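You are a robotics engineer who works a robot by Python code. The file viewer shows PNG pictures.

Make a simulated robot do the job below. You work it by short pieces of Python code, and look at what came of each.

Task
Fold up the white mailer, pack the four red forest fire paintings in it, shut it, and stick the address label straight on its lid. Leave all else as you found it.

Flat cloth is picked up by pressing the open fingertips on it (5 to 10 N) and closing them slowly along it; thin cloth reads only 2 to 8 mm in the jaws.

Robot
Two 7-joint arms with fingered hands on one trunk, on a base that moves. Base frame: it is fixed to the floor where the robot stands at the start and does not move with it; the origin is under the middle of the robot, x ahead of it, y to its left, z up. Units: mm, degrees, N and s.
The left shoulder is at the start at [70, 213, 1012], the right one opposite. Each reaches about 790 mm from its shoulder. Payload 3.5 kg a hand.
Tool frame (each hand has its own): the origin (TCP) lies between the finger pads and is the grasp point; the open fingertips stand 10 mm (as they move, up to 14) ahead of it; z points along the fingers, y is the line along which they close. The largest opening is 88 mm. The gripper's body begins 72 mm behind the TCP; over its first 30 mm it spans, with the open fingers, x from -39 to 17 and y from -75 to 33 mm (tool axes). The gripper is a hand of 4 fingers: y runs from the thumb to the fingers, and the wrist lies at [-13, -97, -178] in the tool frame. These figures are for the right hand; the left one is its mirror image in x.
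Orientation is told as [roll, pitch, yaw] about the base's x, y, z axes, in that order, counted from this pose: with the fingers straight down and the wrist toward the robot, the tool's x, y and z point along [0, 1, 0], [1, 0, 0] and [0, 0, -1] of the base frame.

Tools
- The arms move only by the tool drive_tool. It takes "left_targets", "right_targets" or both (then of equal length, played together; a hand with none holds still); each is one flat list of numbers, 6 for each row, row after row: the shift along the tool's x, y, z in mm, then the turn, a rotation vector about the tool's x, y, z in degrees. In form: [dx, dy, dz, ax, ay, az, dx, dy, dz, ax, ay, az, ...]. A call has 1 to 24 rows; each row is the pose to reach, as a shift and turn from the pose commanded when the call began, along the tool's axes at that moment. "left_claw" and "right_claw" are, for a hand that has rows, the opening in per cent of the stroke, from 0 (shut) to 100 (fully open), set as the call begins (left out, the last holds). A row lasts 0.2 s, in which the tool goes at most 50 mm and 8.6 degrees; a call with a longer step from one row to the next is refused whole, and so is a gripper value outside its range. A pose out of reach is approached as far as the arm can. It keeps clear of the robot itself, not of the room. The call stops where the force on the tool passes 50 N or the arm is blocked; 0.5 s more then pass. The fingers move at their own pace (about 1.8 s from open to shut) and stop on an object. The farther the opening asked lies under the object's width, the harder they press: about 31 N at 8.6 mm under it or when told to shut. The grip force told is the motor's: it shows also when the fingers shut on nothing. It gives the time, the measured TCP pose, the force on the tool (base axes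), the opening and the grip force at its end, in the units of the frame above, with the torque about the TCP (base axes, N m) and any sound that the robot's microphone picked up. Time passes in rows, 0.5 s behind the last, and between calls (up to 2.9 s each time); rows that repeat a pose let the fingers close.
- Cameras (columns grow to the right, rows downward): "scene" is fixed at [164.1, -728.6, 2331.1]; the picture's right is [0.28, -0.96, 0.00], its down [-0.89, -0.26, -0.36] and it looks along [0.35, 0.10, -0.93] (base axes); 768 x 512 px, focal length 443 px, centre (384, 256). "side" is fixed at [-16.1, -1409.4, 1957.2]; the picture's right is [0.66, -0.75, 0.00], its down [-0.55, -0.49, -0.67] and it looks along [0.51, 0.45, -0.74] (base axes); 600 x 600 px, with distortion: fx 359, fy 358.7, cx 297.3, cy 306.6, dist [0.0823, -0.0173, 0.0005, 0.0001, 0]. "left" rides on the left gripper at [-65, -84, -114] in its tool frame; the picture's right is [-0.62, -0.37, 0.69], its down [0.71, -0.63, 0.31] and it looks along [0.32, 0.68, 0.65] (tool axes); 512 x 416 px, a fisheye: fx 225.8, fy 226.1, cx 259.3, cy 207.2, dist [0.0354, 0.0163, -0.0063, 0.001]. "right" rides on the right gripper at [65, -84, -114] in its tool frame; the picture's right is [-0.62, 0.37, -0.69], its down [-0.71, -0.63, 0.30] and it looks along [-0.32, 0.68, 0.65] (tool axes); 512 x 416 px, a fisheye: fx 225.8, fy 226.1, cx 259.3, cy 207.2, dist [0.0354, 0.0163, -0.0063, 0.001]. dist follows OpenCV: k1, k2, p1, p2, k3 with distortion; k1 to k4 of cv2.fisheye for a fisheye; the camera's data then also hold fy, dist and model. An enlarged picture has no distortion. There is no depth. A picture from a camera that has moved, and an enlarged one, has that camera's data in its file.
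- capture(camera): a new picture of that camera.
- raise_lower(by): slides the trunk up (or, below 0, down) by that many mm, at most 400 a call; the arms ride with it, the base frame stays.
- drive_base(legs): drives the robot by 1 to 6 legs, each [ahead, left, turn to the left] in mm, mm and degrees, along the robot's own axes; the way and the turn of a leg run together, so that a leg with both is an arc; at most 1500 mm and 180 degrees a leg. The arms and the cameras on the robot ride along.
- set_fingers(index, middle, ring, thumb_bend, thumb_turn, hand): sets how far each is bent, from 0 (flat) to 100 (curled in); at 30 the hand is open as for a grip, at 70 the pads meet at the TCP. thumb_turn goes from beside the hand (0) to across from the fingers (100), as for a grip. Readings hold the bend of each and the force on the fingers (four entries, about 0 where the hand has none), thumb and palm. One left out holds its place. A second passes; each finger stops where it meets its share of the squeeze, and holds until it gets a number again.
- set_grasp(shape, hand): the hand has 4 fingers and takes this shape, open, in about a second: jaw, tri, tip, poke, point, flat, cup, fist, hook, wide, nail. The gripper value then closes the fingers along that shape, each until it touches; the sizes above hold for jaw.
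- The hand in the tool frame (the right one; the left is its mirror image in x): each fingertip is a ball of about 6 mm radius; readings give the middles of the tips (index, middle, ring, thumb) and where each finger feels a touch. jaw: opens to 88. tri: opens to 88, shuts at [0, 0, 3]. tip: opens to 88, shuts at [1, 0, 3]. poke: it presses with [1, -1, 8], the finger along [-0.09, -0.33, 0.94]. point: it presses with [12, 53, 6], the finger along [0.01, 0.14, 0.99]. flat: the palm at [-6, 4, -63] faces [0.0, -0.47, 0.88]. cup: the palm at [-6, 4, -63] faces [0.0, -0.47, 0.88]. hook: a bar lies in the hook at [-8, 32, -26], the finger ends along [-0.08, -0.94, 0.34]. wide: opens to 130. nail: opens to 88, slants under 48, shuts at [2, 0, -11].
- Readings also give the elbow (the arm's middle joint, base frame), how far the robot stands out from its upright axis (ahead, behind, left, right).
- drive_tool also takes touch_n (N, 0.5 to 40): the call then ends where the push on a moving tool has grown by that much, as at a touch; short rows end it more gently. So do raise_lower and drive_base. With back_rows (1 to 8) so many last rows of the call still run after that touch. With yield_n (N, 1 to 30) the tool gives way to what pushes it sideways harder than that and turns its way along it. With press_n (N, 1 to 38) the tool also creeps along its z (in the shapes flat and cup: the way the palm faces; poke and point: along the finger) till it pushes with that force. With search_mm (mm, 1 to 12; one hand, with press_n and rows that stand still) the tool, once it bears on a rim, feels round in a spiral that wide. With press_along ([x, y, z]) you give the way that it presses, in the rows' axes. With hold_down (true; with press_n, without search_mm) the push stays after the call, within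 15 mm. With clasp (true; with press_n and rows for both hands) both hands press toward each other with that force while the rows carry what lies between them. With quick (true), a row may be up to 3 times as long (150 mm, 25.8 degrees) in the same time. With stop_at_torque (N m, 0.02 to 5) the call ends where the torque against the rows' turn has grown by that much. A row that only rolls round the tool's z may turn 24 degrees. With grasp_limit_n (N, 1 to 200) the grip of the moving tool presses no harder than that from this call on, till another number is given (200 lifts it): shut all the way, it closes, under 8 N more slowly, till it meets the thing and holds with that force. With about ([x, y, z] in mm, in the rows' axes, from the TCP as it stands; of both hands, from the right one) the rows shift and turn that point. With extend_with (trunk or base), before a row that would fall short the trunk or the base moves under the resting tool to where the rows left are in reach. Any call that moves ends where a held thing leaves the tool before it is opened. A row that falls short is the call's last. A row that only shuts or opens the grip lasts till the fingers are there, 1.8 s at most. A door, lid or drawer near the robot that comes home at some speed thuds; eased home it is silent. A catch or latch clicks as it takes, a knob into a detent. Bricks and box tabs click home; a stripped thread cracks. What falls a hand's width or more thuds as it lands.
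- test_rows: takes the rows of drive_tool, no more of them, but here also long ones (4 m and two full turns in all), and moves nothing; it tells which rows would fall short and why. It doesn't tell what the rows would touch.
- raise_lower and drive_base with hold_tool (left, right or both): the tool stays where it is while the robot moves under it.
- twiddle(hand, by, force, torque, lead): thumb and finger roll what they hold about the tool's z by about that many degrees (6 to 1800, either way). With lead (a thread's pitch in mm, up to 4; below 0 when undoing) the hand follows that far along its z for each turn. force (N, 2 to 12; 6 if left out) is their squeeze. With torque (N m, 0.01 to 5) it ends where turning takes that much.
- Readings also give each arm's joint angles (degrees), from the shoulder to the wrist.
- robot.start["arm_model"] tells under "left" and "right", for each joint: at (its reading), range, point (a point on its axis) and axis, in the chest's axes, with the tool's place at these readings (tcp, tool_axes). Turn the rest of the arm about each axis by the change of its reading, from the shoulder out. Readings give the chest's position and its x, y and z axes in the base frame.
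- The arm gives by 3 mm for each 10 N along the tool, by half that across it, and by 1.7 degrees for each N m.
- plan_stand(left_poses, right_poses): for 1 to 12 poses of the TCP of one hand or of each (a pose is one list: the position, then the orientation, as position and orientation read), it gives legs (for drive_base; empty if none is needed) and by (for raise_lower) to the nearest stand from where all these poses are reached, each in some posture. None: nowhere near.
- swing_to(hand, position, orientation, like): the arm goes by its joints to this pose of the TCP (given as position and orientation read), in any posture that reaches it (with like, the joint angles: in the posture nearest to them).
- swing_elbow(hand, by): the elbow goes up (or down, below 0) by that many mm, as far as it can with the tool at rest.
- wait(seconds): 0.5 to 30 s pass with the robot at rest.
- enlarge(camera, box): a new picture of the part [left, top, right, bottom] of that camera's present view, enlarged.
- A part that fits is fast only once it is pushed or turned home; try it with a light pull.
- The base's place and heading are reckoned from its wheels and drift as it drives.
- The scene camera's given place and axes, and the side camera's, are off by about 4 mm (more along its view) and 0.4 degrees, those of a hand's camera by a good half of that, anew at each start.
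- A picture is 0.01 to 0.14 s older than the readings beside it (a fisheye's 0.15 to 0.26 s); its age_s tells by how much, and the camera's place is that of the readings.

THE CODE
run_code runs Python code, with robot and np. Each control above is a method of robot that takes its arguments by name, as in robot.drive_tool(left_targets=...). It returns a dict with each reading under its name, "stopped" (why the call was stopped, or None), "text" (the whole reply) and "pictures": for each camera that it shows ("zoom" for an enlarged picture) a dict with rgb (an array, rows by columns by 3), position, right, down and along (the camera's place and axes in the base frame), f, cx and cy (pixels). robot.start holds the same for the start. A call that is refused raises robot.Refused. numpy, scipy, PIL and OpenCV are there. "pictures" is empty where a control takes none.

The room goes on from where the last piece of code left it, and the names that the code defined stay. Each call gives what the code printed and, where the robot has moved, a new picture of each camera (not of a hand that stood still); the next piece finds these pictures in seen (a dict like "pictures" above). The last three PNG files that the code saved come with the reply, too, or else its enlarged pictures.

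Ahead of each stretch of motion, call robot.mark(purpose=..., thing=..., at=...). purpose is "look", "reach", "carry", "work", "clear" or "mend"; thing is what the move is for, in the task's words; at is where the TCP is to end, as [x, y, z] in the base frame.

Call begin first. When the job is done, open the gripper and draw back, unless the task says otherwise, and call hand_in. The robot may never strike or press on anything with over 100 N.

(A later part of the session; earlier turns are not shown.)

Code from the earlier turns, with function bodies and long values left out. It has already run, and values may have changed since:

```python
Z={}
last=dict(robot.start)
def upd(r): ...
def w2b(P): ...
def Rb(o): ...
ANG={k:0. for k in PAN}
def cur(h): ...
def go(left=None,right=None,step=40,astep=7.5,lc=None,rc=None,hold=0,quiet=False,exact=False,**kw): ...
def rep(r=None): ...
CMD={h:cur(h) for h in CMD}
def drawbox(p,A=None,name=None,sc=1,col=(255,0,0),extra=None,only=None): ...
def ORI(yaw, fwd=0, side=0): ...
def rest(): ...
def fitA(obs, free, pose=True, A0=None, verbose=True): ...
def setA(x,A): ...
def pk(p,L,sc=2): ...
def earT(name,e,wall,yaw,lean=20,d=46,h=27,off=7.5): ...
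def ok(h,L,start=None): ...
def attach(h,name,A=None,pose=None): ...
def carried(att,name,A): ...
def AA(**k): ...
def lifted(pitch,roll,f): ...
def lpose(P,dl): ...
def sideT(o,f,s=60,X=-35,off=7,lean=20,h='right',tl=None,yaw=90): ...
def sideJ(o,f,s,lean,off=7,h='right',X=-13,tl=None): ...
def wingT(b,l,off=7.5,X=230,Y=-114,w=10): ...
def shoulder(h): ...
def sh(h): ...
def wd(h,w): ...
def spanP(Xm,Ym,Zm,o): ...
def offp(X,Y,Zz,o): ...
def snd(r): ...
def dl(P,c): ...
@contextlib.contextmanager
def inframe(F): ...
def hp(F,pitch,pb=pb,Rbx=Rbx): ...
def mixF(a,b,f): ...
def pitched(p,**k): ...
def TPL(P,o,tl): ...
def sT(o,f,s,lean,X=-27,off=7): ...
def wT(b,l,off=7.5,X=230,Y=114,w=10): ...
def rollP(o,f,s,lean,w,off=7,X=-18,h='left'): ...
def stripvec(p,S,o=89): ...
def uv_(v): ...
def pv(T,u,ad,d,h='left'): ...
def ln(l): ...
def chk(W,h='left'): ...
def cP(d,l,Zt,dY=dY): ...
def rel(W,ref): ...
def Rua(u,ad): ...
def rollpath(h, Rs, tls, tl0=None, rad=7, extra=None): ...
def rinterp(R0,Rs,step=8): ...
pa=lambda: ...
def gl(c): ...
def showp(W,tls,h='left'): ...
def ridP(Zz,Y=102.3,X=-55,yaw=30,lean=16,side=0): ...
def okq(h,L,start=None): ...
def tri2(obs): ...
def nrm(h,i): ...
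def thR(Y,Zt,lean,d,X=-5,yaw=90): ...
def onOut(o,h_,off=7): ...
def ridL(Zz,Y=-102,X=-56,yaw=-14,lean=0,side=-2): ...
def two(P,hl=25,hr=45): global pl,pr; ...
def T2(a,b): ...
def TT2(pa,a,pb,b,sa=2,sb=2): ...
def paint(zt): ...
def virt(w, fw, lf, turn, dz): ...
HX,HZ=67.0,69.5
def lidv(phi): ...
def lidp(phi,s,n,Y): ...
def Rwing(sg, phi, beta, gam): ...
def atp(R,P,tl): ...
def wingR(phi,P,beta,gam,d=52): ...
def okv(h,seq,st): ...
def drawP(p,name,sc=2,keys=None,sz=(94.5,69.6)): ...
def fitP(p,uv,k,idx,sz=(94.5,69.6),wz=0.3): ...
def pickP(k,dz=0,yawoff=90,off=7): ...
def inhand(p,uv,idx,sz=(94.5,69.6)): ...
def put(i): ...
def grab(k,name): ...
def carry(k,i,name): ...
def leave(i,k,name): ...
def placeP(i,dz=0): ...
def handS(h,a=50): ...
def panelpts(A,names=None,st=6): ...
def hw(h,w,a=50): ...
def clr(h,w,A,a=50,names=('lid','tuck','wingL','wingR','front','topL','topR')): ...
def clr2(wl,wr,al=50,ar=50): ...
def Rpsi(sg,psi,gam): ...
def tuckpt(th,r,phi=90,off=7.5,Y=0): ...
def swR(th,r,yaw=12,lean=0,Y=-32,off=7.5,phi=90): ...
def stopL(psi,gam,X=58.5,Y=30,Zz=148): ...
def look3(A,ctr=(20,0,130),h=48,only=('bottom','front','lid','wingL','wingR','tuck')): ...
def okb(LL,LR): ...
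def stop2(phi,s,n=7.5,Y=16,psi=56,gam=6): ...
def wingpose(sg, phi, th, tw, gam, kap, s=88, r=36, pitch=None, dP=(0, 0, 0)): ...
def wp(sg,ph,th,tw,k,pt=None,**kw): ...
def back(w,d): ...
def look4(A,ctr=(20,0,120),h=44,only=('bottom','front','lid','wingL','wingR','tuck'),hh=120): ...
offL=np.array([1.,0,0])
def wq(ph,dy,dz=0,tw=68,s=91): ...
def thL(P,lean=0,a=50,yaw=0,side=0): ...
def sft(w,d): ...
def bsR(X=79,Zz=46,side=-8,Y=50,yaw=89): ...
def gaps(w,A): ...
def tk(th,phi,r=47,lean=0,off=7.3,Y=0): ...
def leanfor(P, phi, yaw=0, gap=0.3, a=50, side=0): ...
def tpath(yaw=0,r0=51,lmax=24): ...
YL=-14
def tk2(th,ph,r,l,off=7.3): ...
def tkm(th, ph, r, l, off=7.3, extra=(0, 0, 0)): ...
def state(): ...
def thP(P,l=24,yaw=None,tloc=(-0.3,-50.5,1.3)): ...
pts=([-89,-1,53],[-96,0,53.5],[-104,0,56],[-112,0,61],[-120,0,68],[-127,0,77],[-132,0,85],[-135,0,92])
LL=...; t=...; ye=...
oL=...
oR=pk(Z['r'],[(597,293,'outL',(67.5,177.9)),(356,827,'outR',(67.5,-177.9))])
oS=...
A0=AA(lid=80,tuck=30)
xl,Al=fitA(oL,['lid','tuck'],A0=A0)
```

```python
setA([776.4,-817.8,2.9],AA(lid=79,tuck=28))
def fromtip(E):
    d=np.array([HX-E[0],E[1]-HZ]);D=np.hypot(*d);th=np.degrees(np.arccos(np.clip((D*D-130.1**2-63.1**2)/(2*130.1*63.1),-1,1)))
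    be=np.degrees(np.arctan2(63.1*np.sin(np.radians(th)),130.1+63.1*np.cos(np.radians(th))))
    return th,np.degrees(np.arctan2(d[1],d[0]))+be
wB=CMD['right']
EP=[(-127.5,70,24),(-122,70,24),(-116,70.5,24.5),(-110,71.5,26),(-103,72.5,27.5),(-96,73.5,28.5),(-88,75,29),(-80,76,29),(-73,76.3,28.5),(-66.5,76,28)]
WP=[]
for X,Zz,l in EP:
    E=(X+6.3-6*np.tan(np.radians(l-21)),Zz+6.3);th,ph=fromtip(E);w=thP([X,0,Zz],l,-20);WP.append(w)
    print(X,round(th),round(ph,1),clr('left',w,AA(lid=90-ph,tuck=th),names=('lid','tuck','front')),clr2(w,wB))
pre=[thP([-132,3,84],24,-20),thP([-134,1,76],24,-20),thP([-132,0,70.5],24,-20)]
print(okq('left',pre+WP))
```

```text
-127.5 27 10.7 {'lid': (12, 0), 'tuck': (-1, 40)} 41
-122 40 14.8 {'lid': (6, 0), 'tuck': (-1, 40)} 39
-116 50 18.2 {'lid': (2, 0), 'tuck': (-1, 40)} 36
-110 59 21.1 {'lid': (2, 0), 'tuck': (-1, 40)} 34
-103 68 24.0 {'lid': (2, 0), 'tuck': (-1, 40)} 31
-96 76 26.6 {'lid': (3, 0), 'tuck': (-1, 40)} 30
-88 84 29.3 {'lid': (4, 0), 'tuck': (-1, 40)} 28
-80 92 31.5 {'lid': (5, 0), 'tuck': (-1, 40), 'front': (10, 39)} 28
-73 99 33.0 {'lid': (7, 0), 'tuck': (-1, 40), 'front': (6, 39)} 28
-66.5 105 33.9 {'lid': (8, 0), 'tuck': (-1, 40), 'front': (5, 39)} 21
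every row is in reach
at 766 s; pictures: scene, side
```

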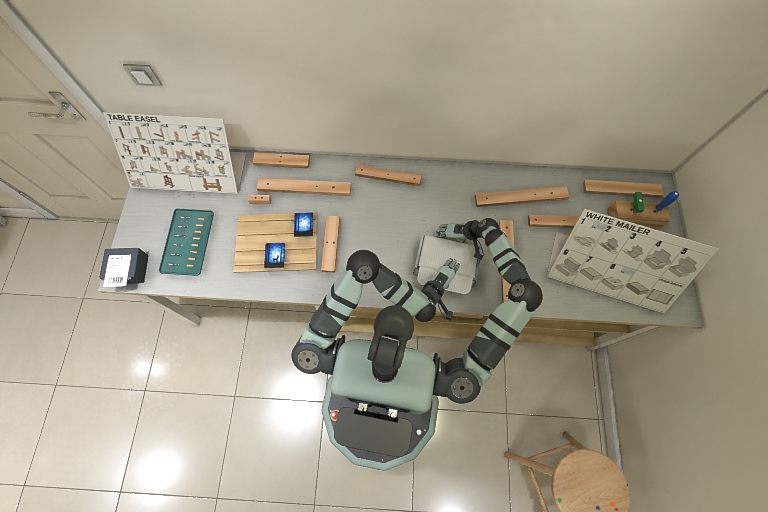

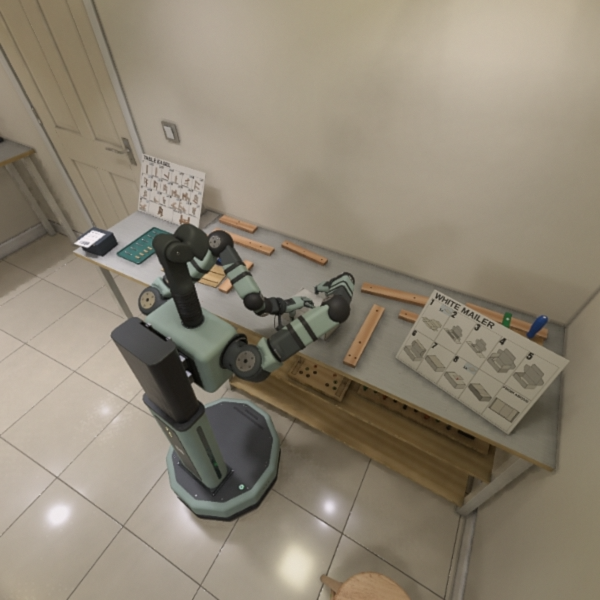

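```python
EP=[(-128,69,24),(-122,69,25),(-116,69.5,27),(-110,70.5,28.5),(-103,72,30),(-96,73.5,31)]
WP=[thP([X,0,Zz],l,-20) for X,Zz,l in EP]
pre=[thP([-132,3,84],24,-20),thP([-134,1,76],24,-20),thP([-132,0,70],24,-20)]
if ok('left',pre+WP):
    robot.mark(purpose='work',thing='white mailer (fold the tuck flap under by its free edge)',at=WP[-1][0].tolist())
    r=go(left=pre+WP,exact=True,touch_n=13);state()
    look4(AA(lid=63.4,tuck=76),ctr=(0,0,60),h=42,only=('bottom','front','lid','tuck','topL','topR'))
```

```text
t 769.0 stopped: None ["left joints allow a turn about the tool's z of: [130.0, 0.0]"]
  left [-59.  -14.8 100.1] [ -0.4 -30.7 -19.9] F [-4.8  0.4 -0.4] w 86.3 ff [0.0, 0.0, 0.1, 0.0, 4.8, 0.0] q [124 -18  70 110  72  44  23] dcmd [-2.2 -0.5 -0.5]
  right [81.2 -1.3 49.9] [-8.4 -0.2 86.6] F [ 5.3  0.2 -0.7] w 81.2 ff [2.1, 0.0, 0.0, 0.0, 2.8, 0.1] q [ 119   29   38   78   12  -40 -102] dcmd [ 1.4 -2.7  0.1]
thumb [-97.9  -0.5  74. ] fing [[-18.9, 122.2], [-13.3, 122.1], [-10.1, 125.3]] tloc [-0.1, -49.8, 0.8] touch [None, None, None, [1.6, -43.3, -6.2]] Rtouch [[12.2, 41.4, -21.8], None, None, [6.9, -44.7, -21.7]]
at 769 s; pictures: scene, right, left, side, s.png, l.png, r.png
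```

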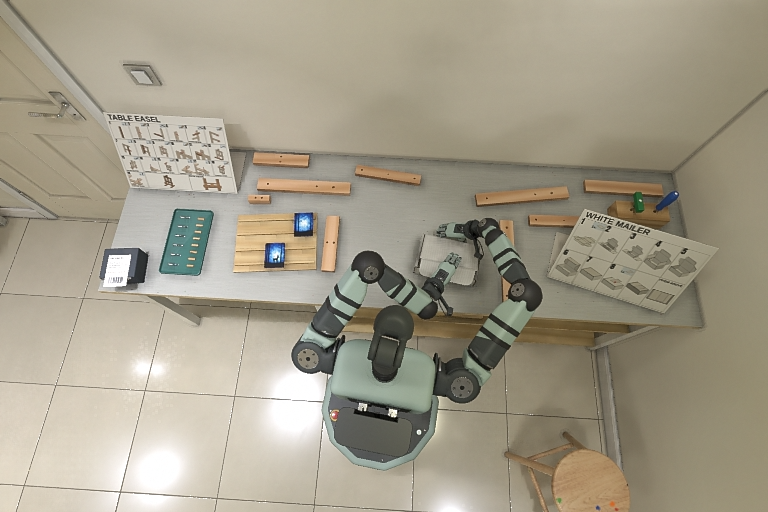

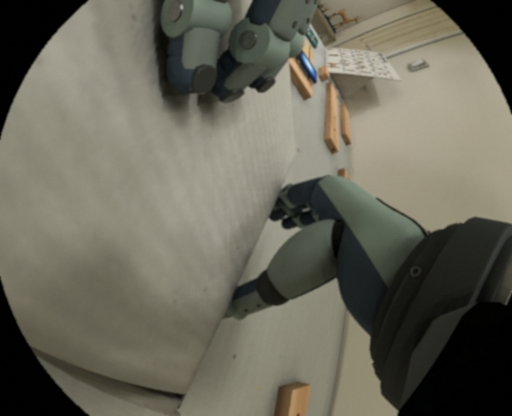

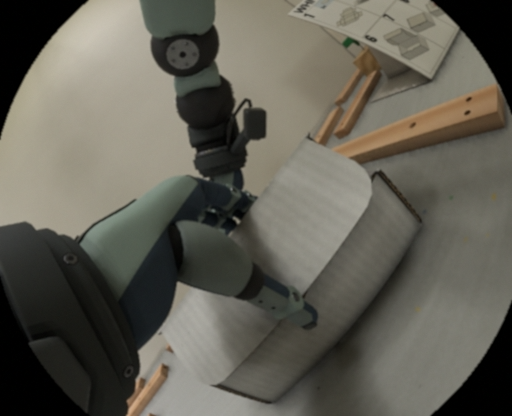

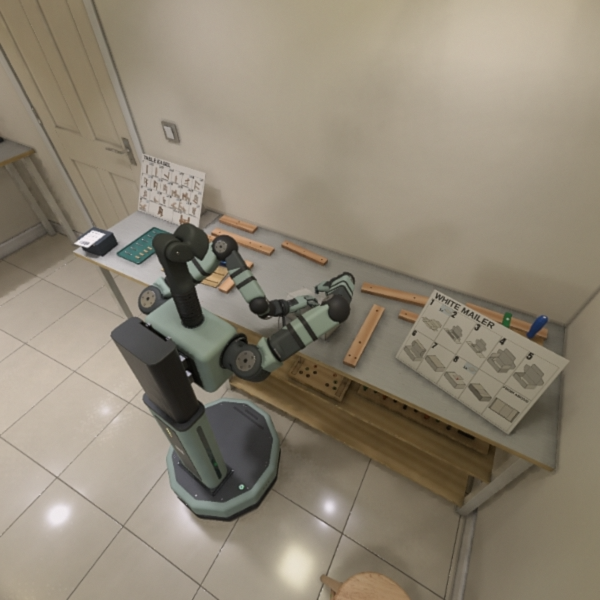

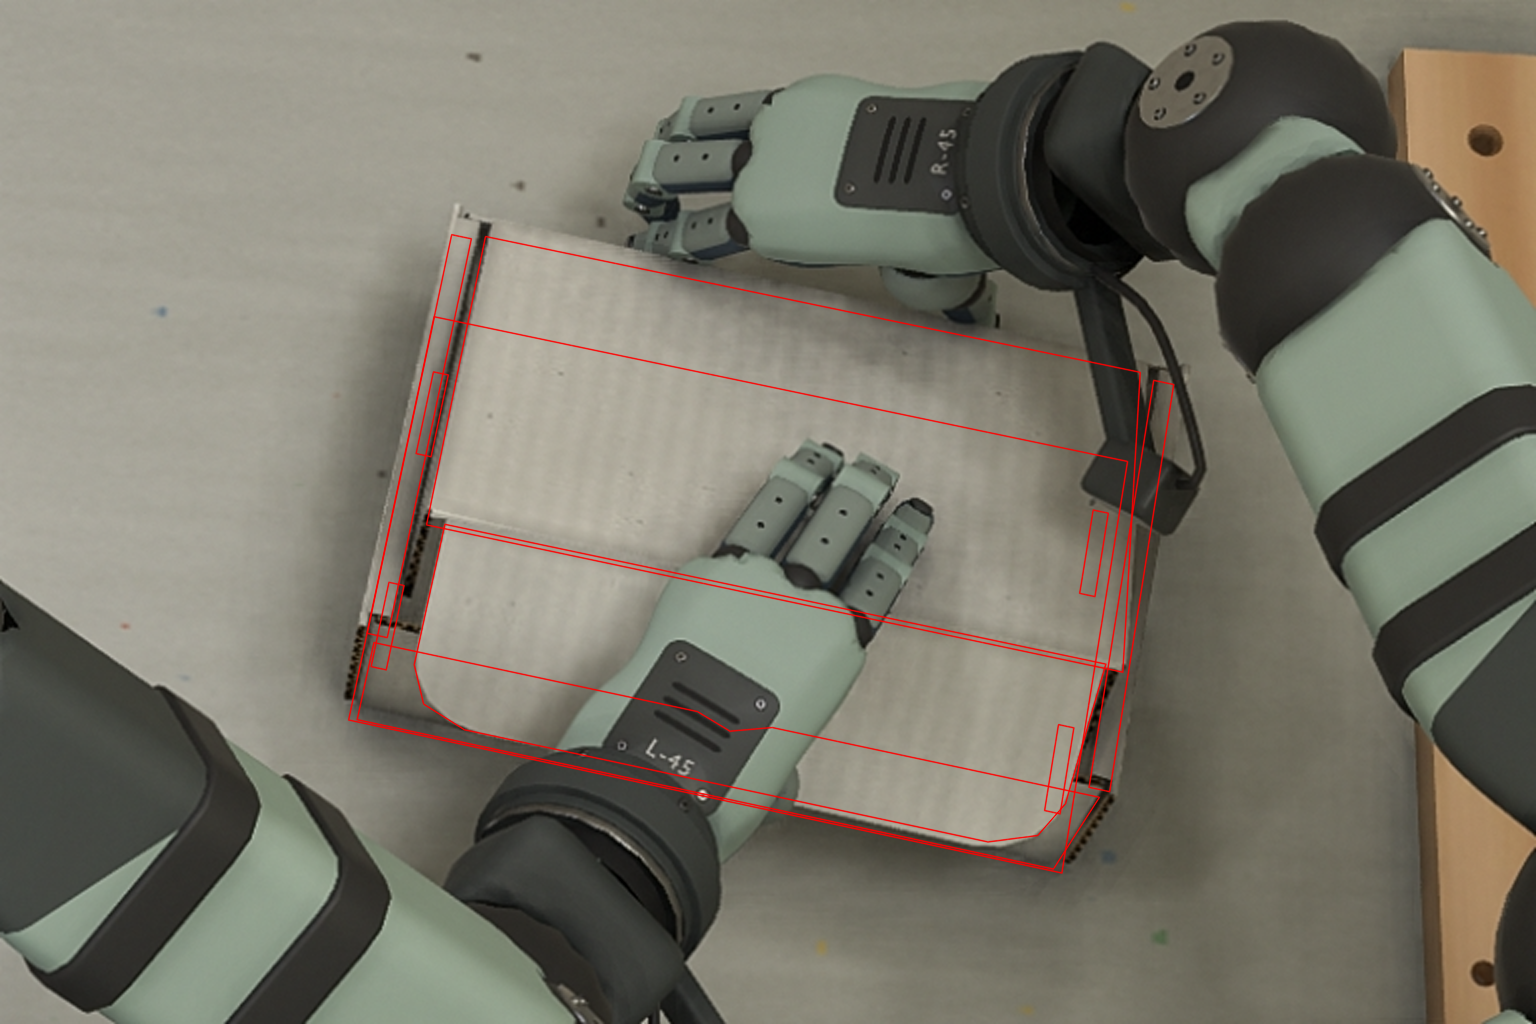

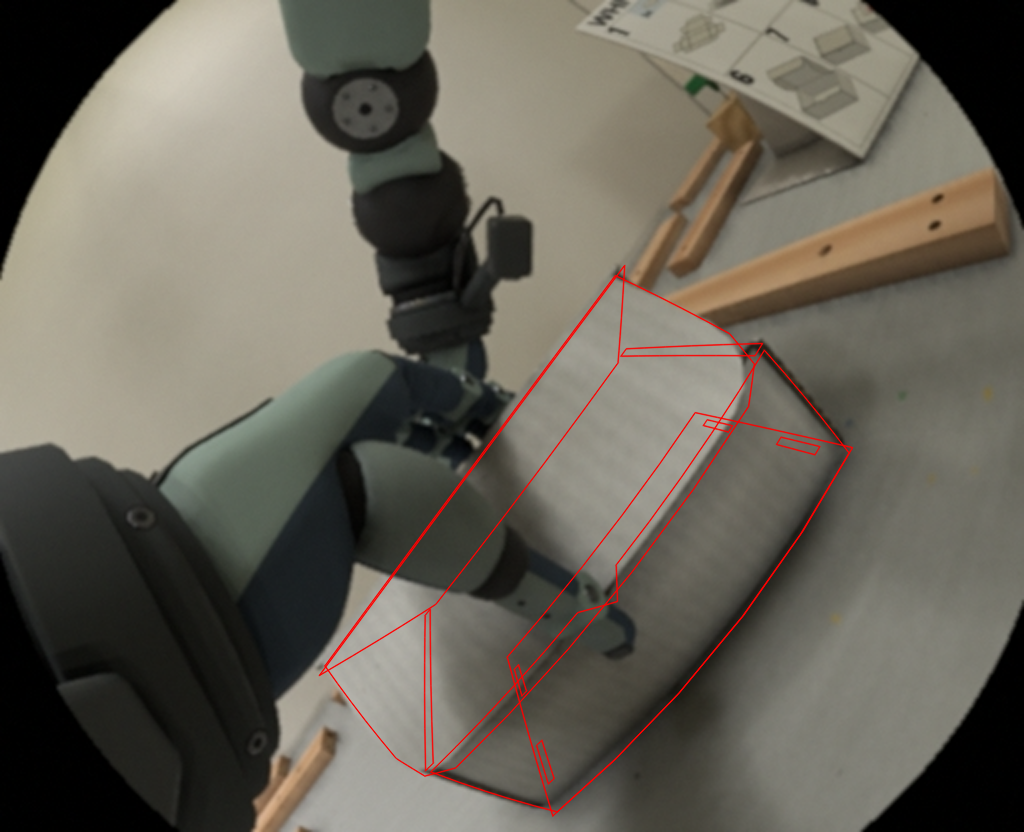

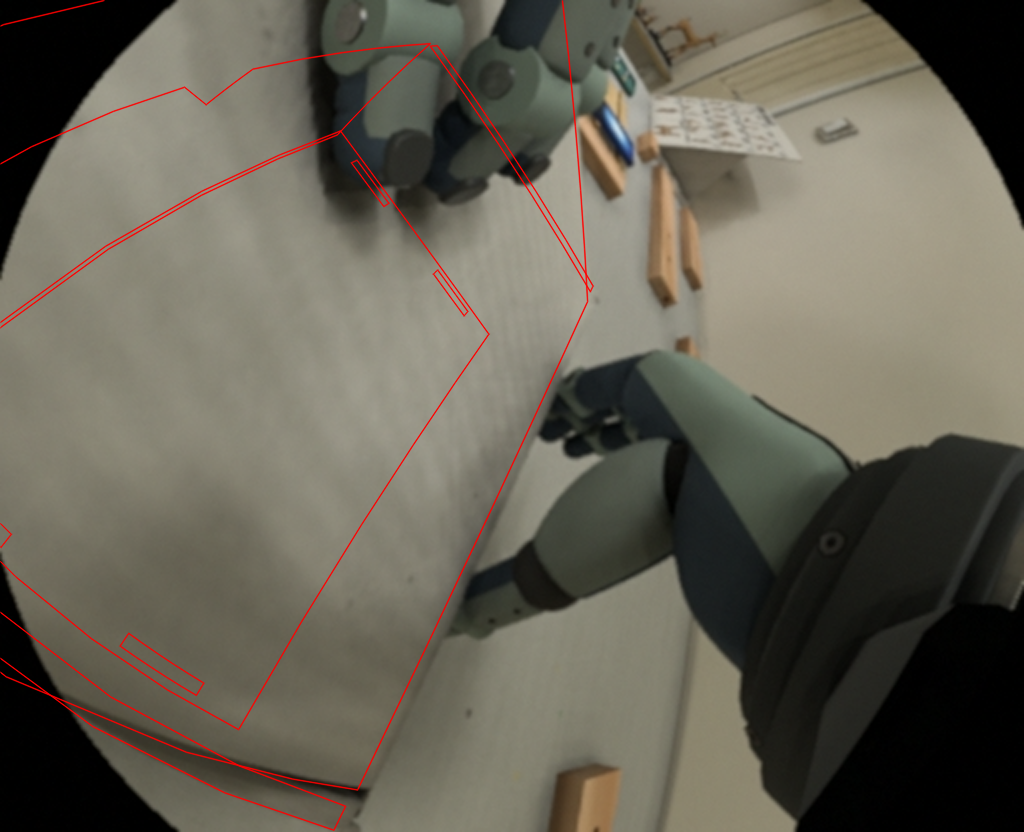

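```python
oL=pk(Z['l'],[(320,667,'lid',(265.7,97.6)),(619,270,'lid',(265.7,-97.6)),(843,443,'outR',(-67.5,-107.5)),(549,809,'outL',(-67.5,107.5)),(762,340,'outR',(-67.5,-177.9)),(428,775,'outL',(-67.5,177.9)),(735,405,'tuck',(328.8,-74.9))])
oR=pk(Z['r'],[(599,300,'outL',(67.5,177.9)),(360,826,'outR',(67.5,-177.9))])
oS=pk(Z['s'],[(456,204,'outL',(67.5,177.9)),(1118,786,'outR',(-67.5,-177.9)),(359,624,'outL',(-67.5,177.9)),(1191,366,'outR',(67.5,-177.9)),(987,848,'tuck',(328.8,-74.9)),(346,700,'outL',(-67.5,107.5)),(1069,864,'outR',(-67.5,-107.5)),(427,511,'lid',(265.7,97.6)),(1121,670,'lid',(265.7,-97.6))])
A0=AA(lid=63,tuck=72)
xl,Al=fitA(oL,['lid','tuck'],A0=A0);fitA(oS,['lid','tuck'],A0=A0);fitA(oR,[],A0=A0);x,A=fitA(oL+oR+oS,['lid','tuck'],A0=A0)
setA(xl,Al);print('tip',tuckpt(Al['tuck'],63.1,90-Al['lid'],0));state()
p,R=cur('left');print('touch',w2b(p+R@np.array(last['left_touch'][3])))
drawbox(Z['l'],Al,'l.png',2,only=('front','lid','tuck','topL','topR'))
```

```text
pose [ 780.6 -817.8    3.8] angles {'lid': 63.2, 'tuck': 82.8} 
res [ 0.1  0.7 -0.3 -1.9  0.5  1.2  3.8  0.5 -2.1  0.3 -0.8 -3.1  0.2  0.1]
pose [ 781.4 -818.4    2.1] angles {'lid': 64.9, 'tuck': 68.3} 
res [ 3.3  0.3 -3.5  0.9  3.7 -0.4 -3.4 -1.2 -0.5  0.   2.6  0.8 -3.2 -0.3  0.5  0.4  0.2 -0.5]
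pose [ 779.6 -815.5    2.1] angles {} 
res [ 1.6 -0.7 -0.1  0.5]
pose [ 780.4 -817.2    2.4] angles {'lid': 63.6, 'tuck': 68.5} 
res [ 0.5  1.2  0.6 -0.5  1.7  3.8  1.5 -0.3 -1.3  2.1 -2.3 -3.9  2.1 -1.6  1.5  0.2  0.2  2.2  1.5  1.4 -4.4  1.1  2.6  0.9 -5.  -1.1 -0.6 -1.1  1.5  2.  -4.1 -0.  -0.2 -0.5 -0.1 -2.3]
tip [-84.4   0.   75.9]
thumb [-102.1    1.5   74. ] fing [[-23.6, 122.2], [-17.8, 122.1], [-14.4, 125.3]] tloc [-0.1, -49.8, 0.8] touch [None, None, None, [1.6, -43.3, -6.2]] Rtouch [[12.2, 41.4, -21.8], None, None, [6.9, -44.7, -21.7]]
touch [-100.6    2.4   83.3]
at 769 s; pictures: l.png
```

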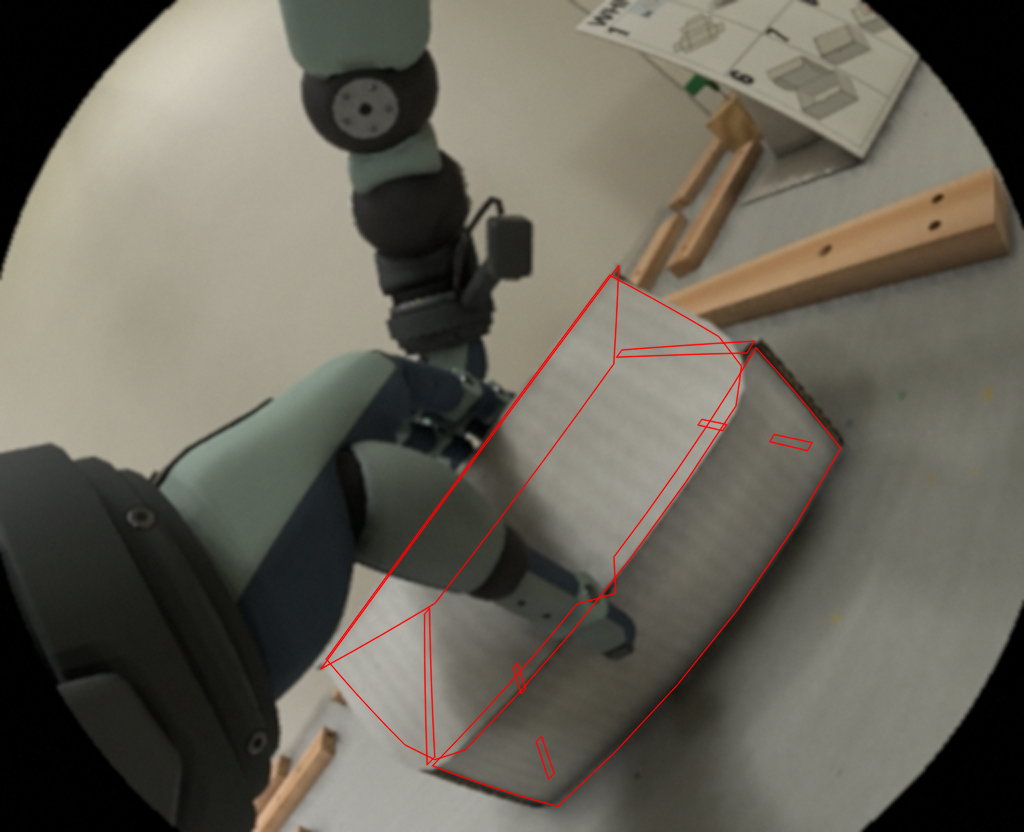

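```python
setA([780.4,-817.2,2.4],AA(lid=63.6,tuck=70));state()
dp=CMD['left'][0]-cur('left')[0];tl_=np.array([-0.3,-50.5,1.2])
EP=[(-95,74,31.5),(-88,74.5,31.5),(-81,75.2,31),(-74,75.5,29.5),(-67.5,75.2,28)]
WP=[]
for X,Zz,l in EP:
    w=thP([X,0,Zz],l,-19.5,tl_);th,ph=fromtip((X+4,Zz+10));print(round(th),round(ph,1),clr('left',w,AA(lid=90-ph,tuck=th),names=('lid','tuck','front')),clr2(w,CMD['right']))
    WP.append((w[0]+dp,w[1]))
if ok('left',WP):
    r=go(left=WP,exact=True,touch_n=7);state()
    p,R=cur('left');print('touch',last['left_touch'][3] and w2b(p+R@np.array(last['left_touch'][3])))
    look4(AA(lid=54.5,tuck=103),ctr=(0,0,60),h=42,only=('bottom','front','lid','tuck','topL','topR'))
```

```text
thumb [-102.    -1.8   74. ] fing [[-22.7, 122.2], [-17.2, 122.1], [-14.0, 125.3]] tloc [-0.1, -49.8, 0.8] touch [None, None, None, [1.6, -43.3, -6.2]] Rtouch [[12.2, 41.4, -21.8], None, None, [6.9, -44.7, -21.7]]
75 27.8 {'lid': (5, 0), 'tuck': (-3, 40)} 31
83 30.0 {'lid': (5, 0), 'tuck': (-3, 40)} 30
90 32.0 {'lid': (5, 0), 'tuck': (-3, 40), 'front': (10, 39)} 30
97 33.7 {'lid': (6, 0), 'tuck': (-3, 40), 'front': (6, 39)} 25
103 34.8 {'lid': (6, 0), 'tuck': (-4, 40), 'front': (4, 39)} 19
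t 771.4 stopped: None ["left joints allow a turn about the tool's z of: [130.0, -10.0]"]
  left [-26.4 -15.  100.8] [ -0.5 -27.9 -19.3] F [-2.5 -0.6 -0.2] w 87.3 ff [0.0, 0.0, 0.0, 0.1, 3.1, 0.1] q [122 -13  68 104  60  41   7] dcmd [-1.6 -1.2  0.4]
  right [76.7 -0.8 49.6] [-8.3 -0.1 86.8] F [3.9 0.7 1. ] w 78.7 ff [2.2, 0.0, 0.0, 0.1, 1.2, 0.0] q [ 119   29   38   79   12  -40 -102] dcmd [ 0.9 -2.4 -0.2]
thumb [-66.6  -0.7  76.8] fing [[14.9, 120.8], [20.4, 120.6], [23.6, 123.8]] tloc [-0.1, -49.8, 0.8] touch [None, None, None, [0.7, -42.2, -7.4]] Rtouch [[11.8, 44.3, -23.1], None, None, [5.8, -43.0, -20.3]]
touch [-64.6  -0.8  87.6]
at 774 s; pictures: scene, right, left, side, s.png, l.png, r.png
```

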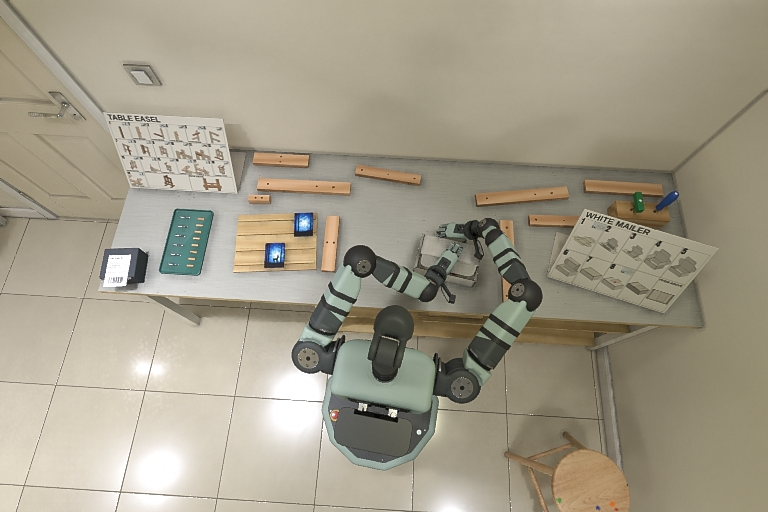

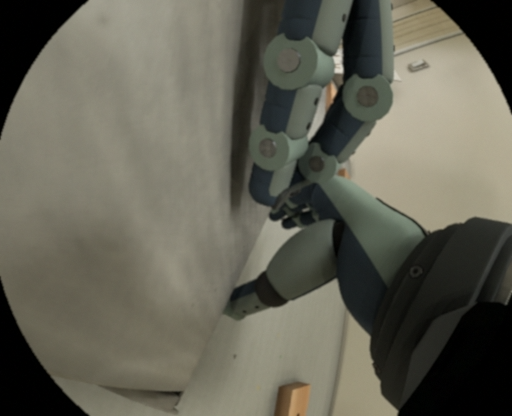

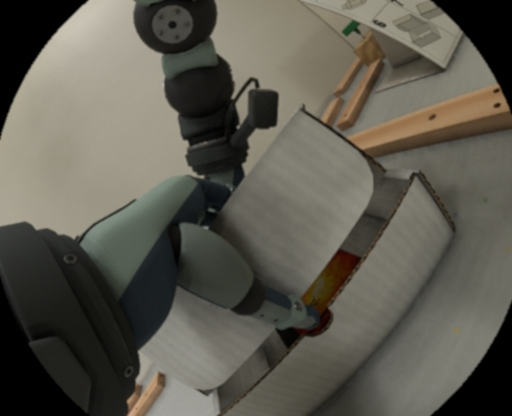

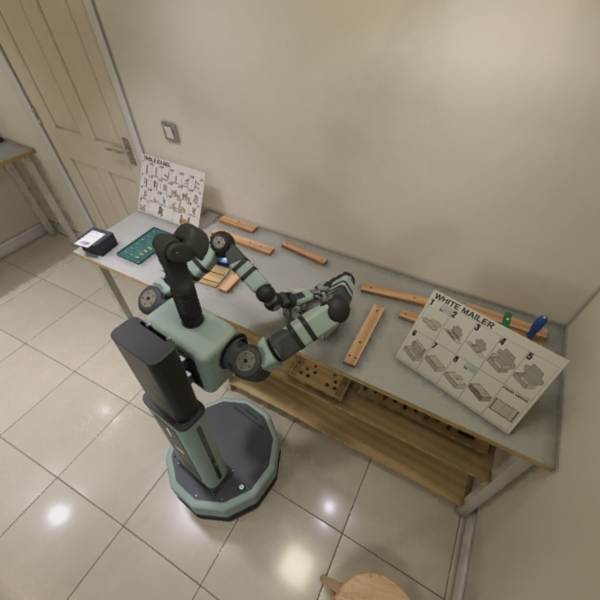

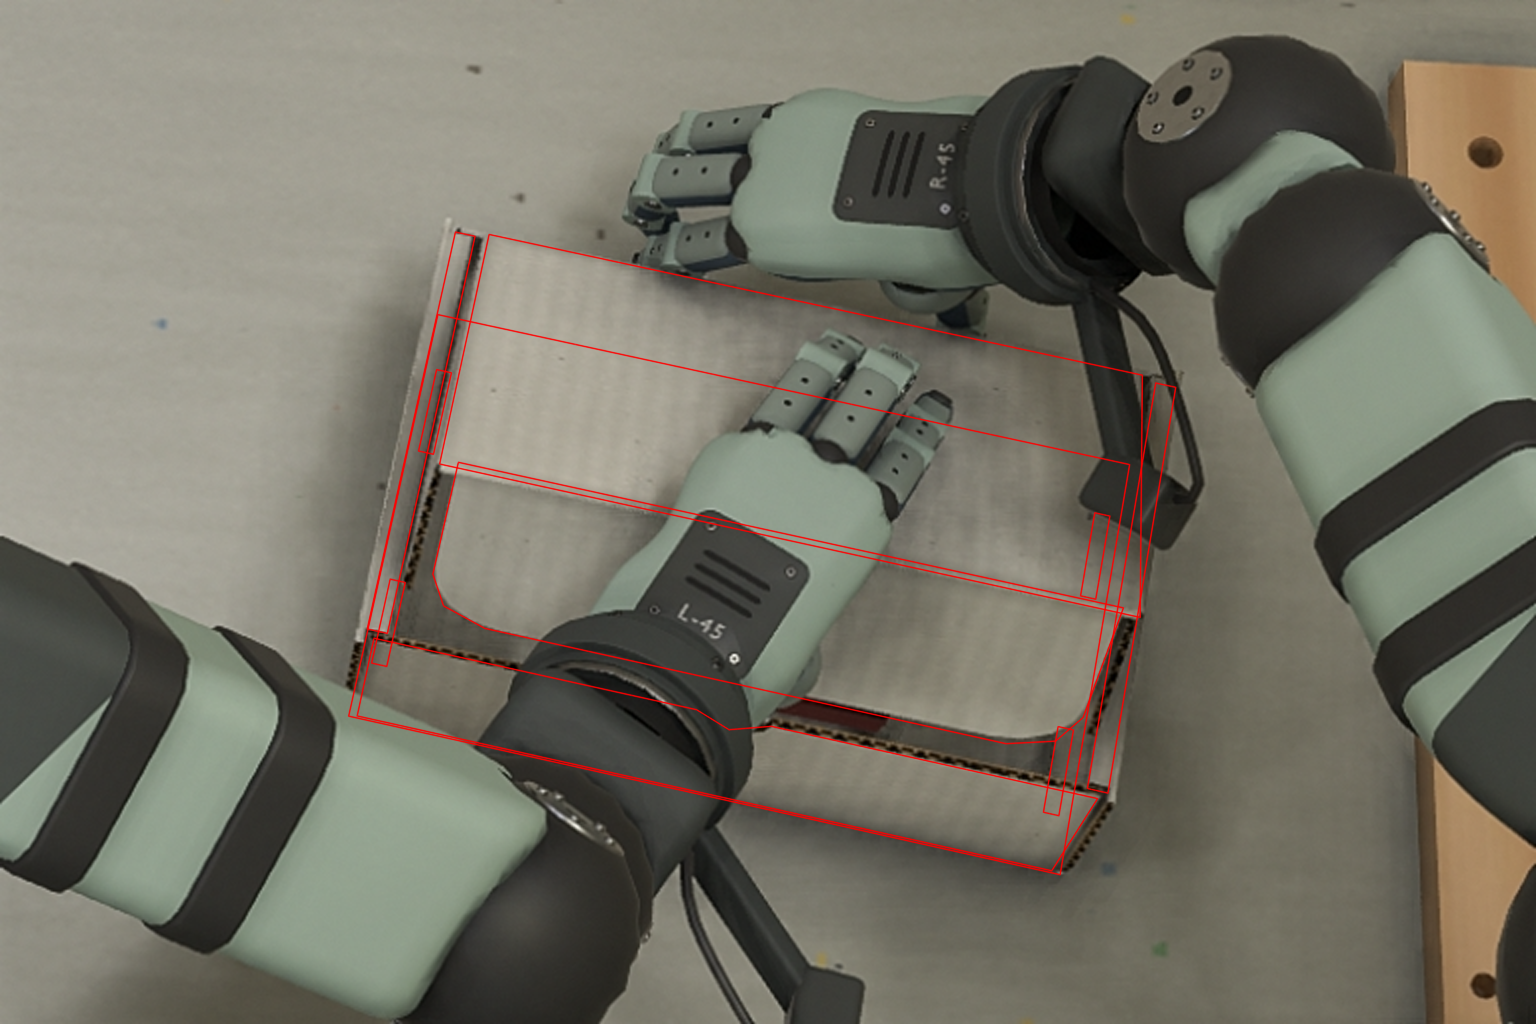

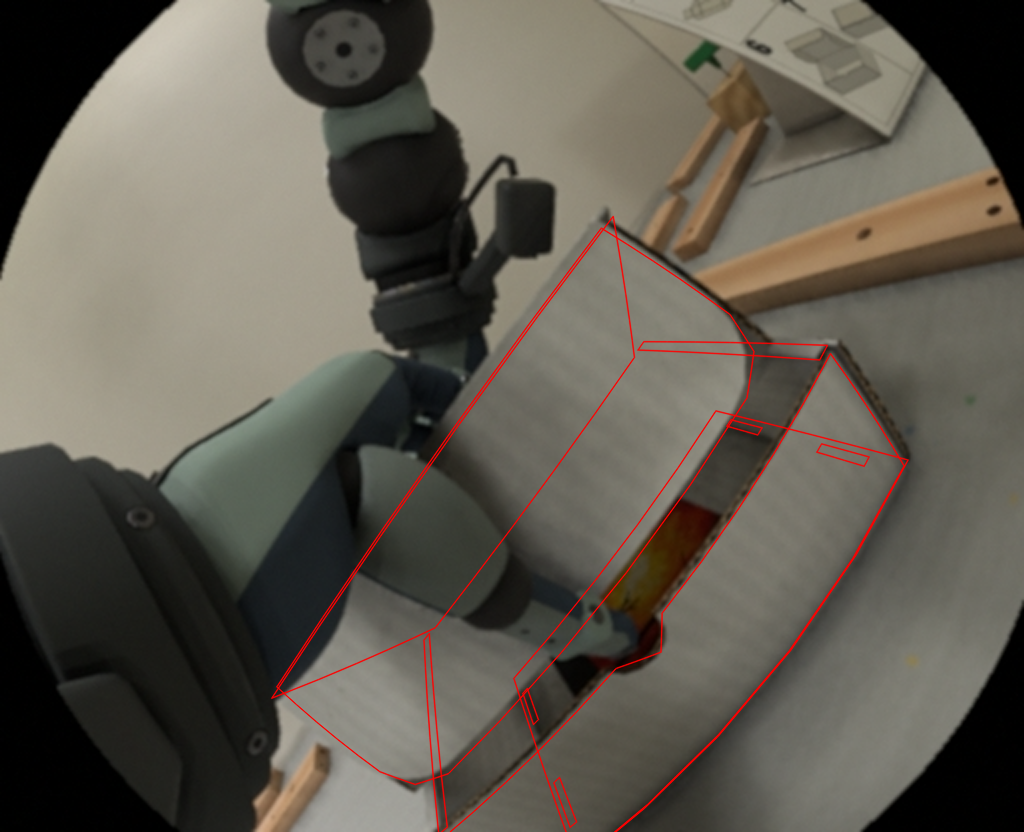

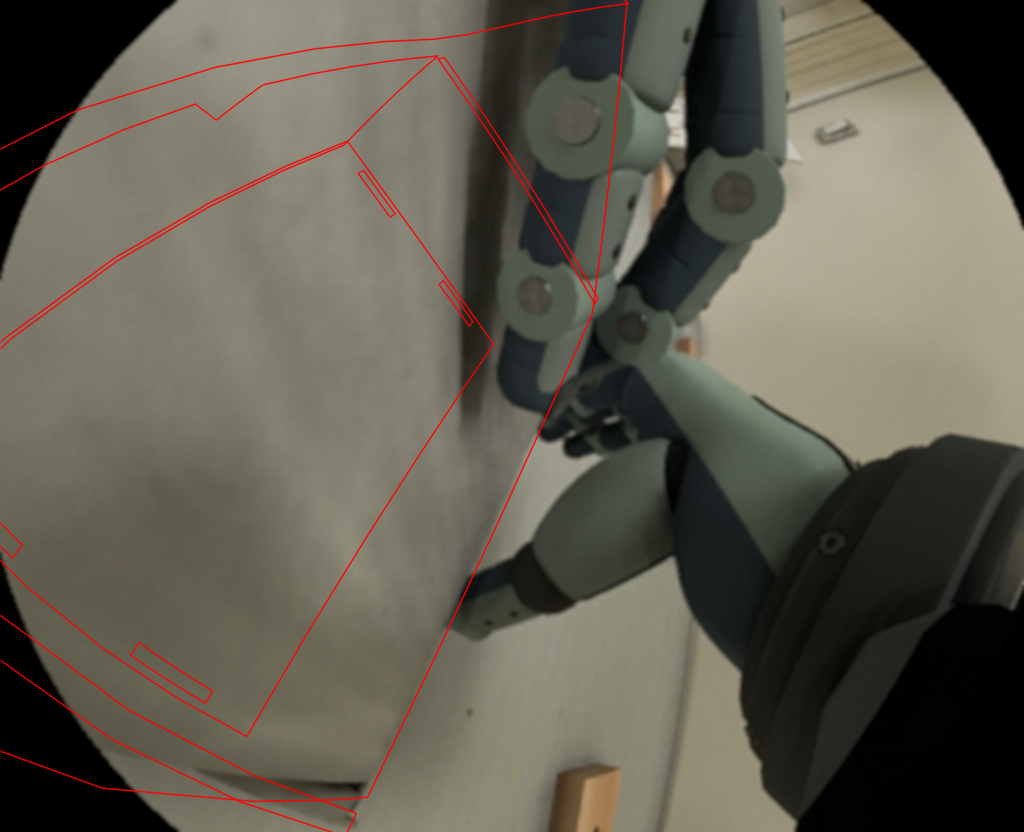

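```python
ANG.update(lid=54.5,tuck=103)
dp=CMD['left'][0]-cur('left')[0]
WP=[]
for X,Zz,l in [(-66.8,76,26.5),(-67,75.5,25.3)]:
    w=thP([X,0,Zz],l,-19.5,np.array([-0.1,-49.8,0.8]));WP.append((w[0]+dp,w[1]))
if ok('left',WP):
    robot.mark(purpose='work',thing='white mailer (guide the tuck flap in and press the lid down)',at=WP[-1][0].tolist())
    r=go(left=WP,exact=True,grasp_limit_n=18,quiet=True)
    r=upd(robot.set_fingers(index=66,middle=66,ring=66,hand='left'));rep();state();print(last['left_bend'])
    look4(AA(lid=70,tuck=103),ctr=(0,0,60),h=42,only=('bottom','front','lid','tuck','topL','topR'))
```

```text
t 777.8 stopped: None []
  left [-22.4 -13.6  99.9] [ -0.5 -26.6 -19.1] F [ 2.3 -1.2  5.6] w 71.5 ff [3.9, 4.1, 5.3, 0.0, 6.8, 0.0] q [122 -13  68 102  59  39   6] dcmd [1.8 0.1 2.8]
  right [74.8  0.2 49.1] [-8.3 -0.1 87.1] F [-0.3 -0.6 -0.2] w 77.4 ff [0.0, 0.0, 0.0, 0.1, 0.1, 0.0] q [ 119   30   38   79   12  -40 -102] dcmd [-1.  -1.5 -0.7]
thumb [-61.1  -1.9  77.8] fing [[11.2, 112.8], [13.2, 111.6], [12.1, 110.9]] tloc [-2.0, -46.9, 1.3] touch [[-8.0, 35.5, 7.3], [11.4, 31.5, 7.0], [25.3, 26.8, 3.1], [-0.2, -43.4, -10.3]] Rtouch [[12.0, 37.4, -21.9], None, None, [8.1, -46.5, -21.2]]
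[37.0, 44.0, 49.0, 38.0, 98.0]
at 780 s; pictures: scene, right, left, side, s.png, l.png, r.png
```

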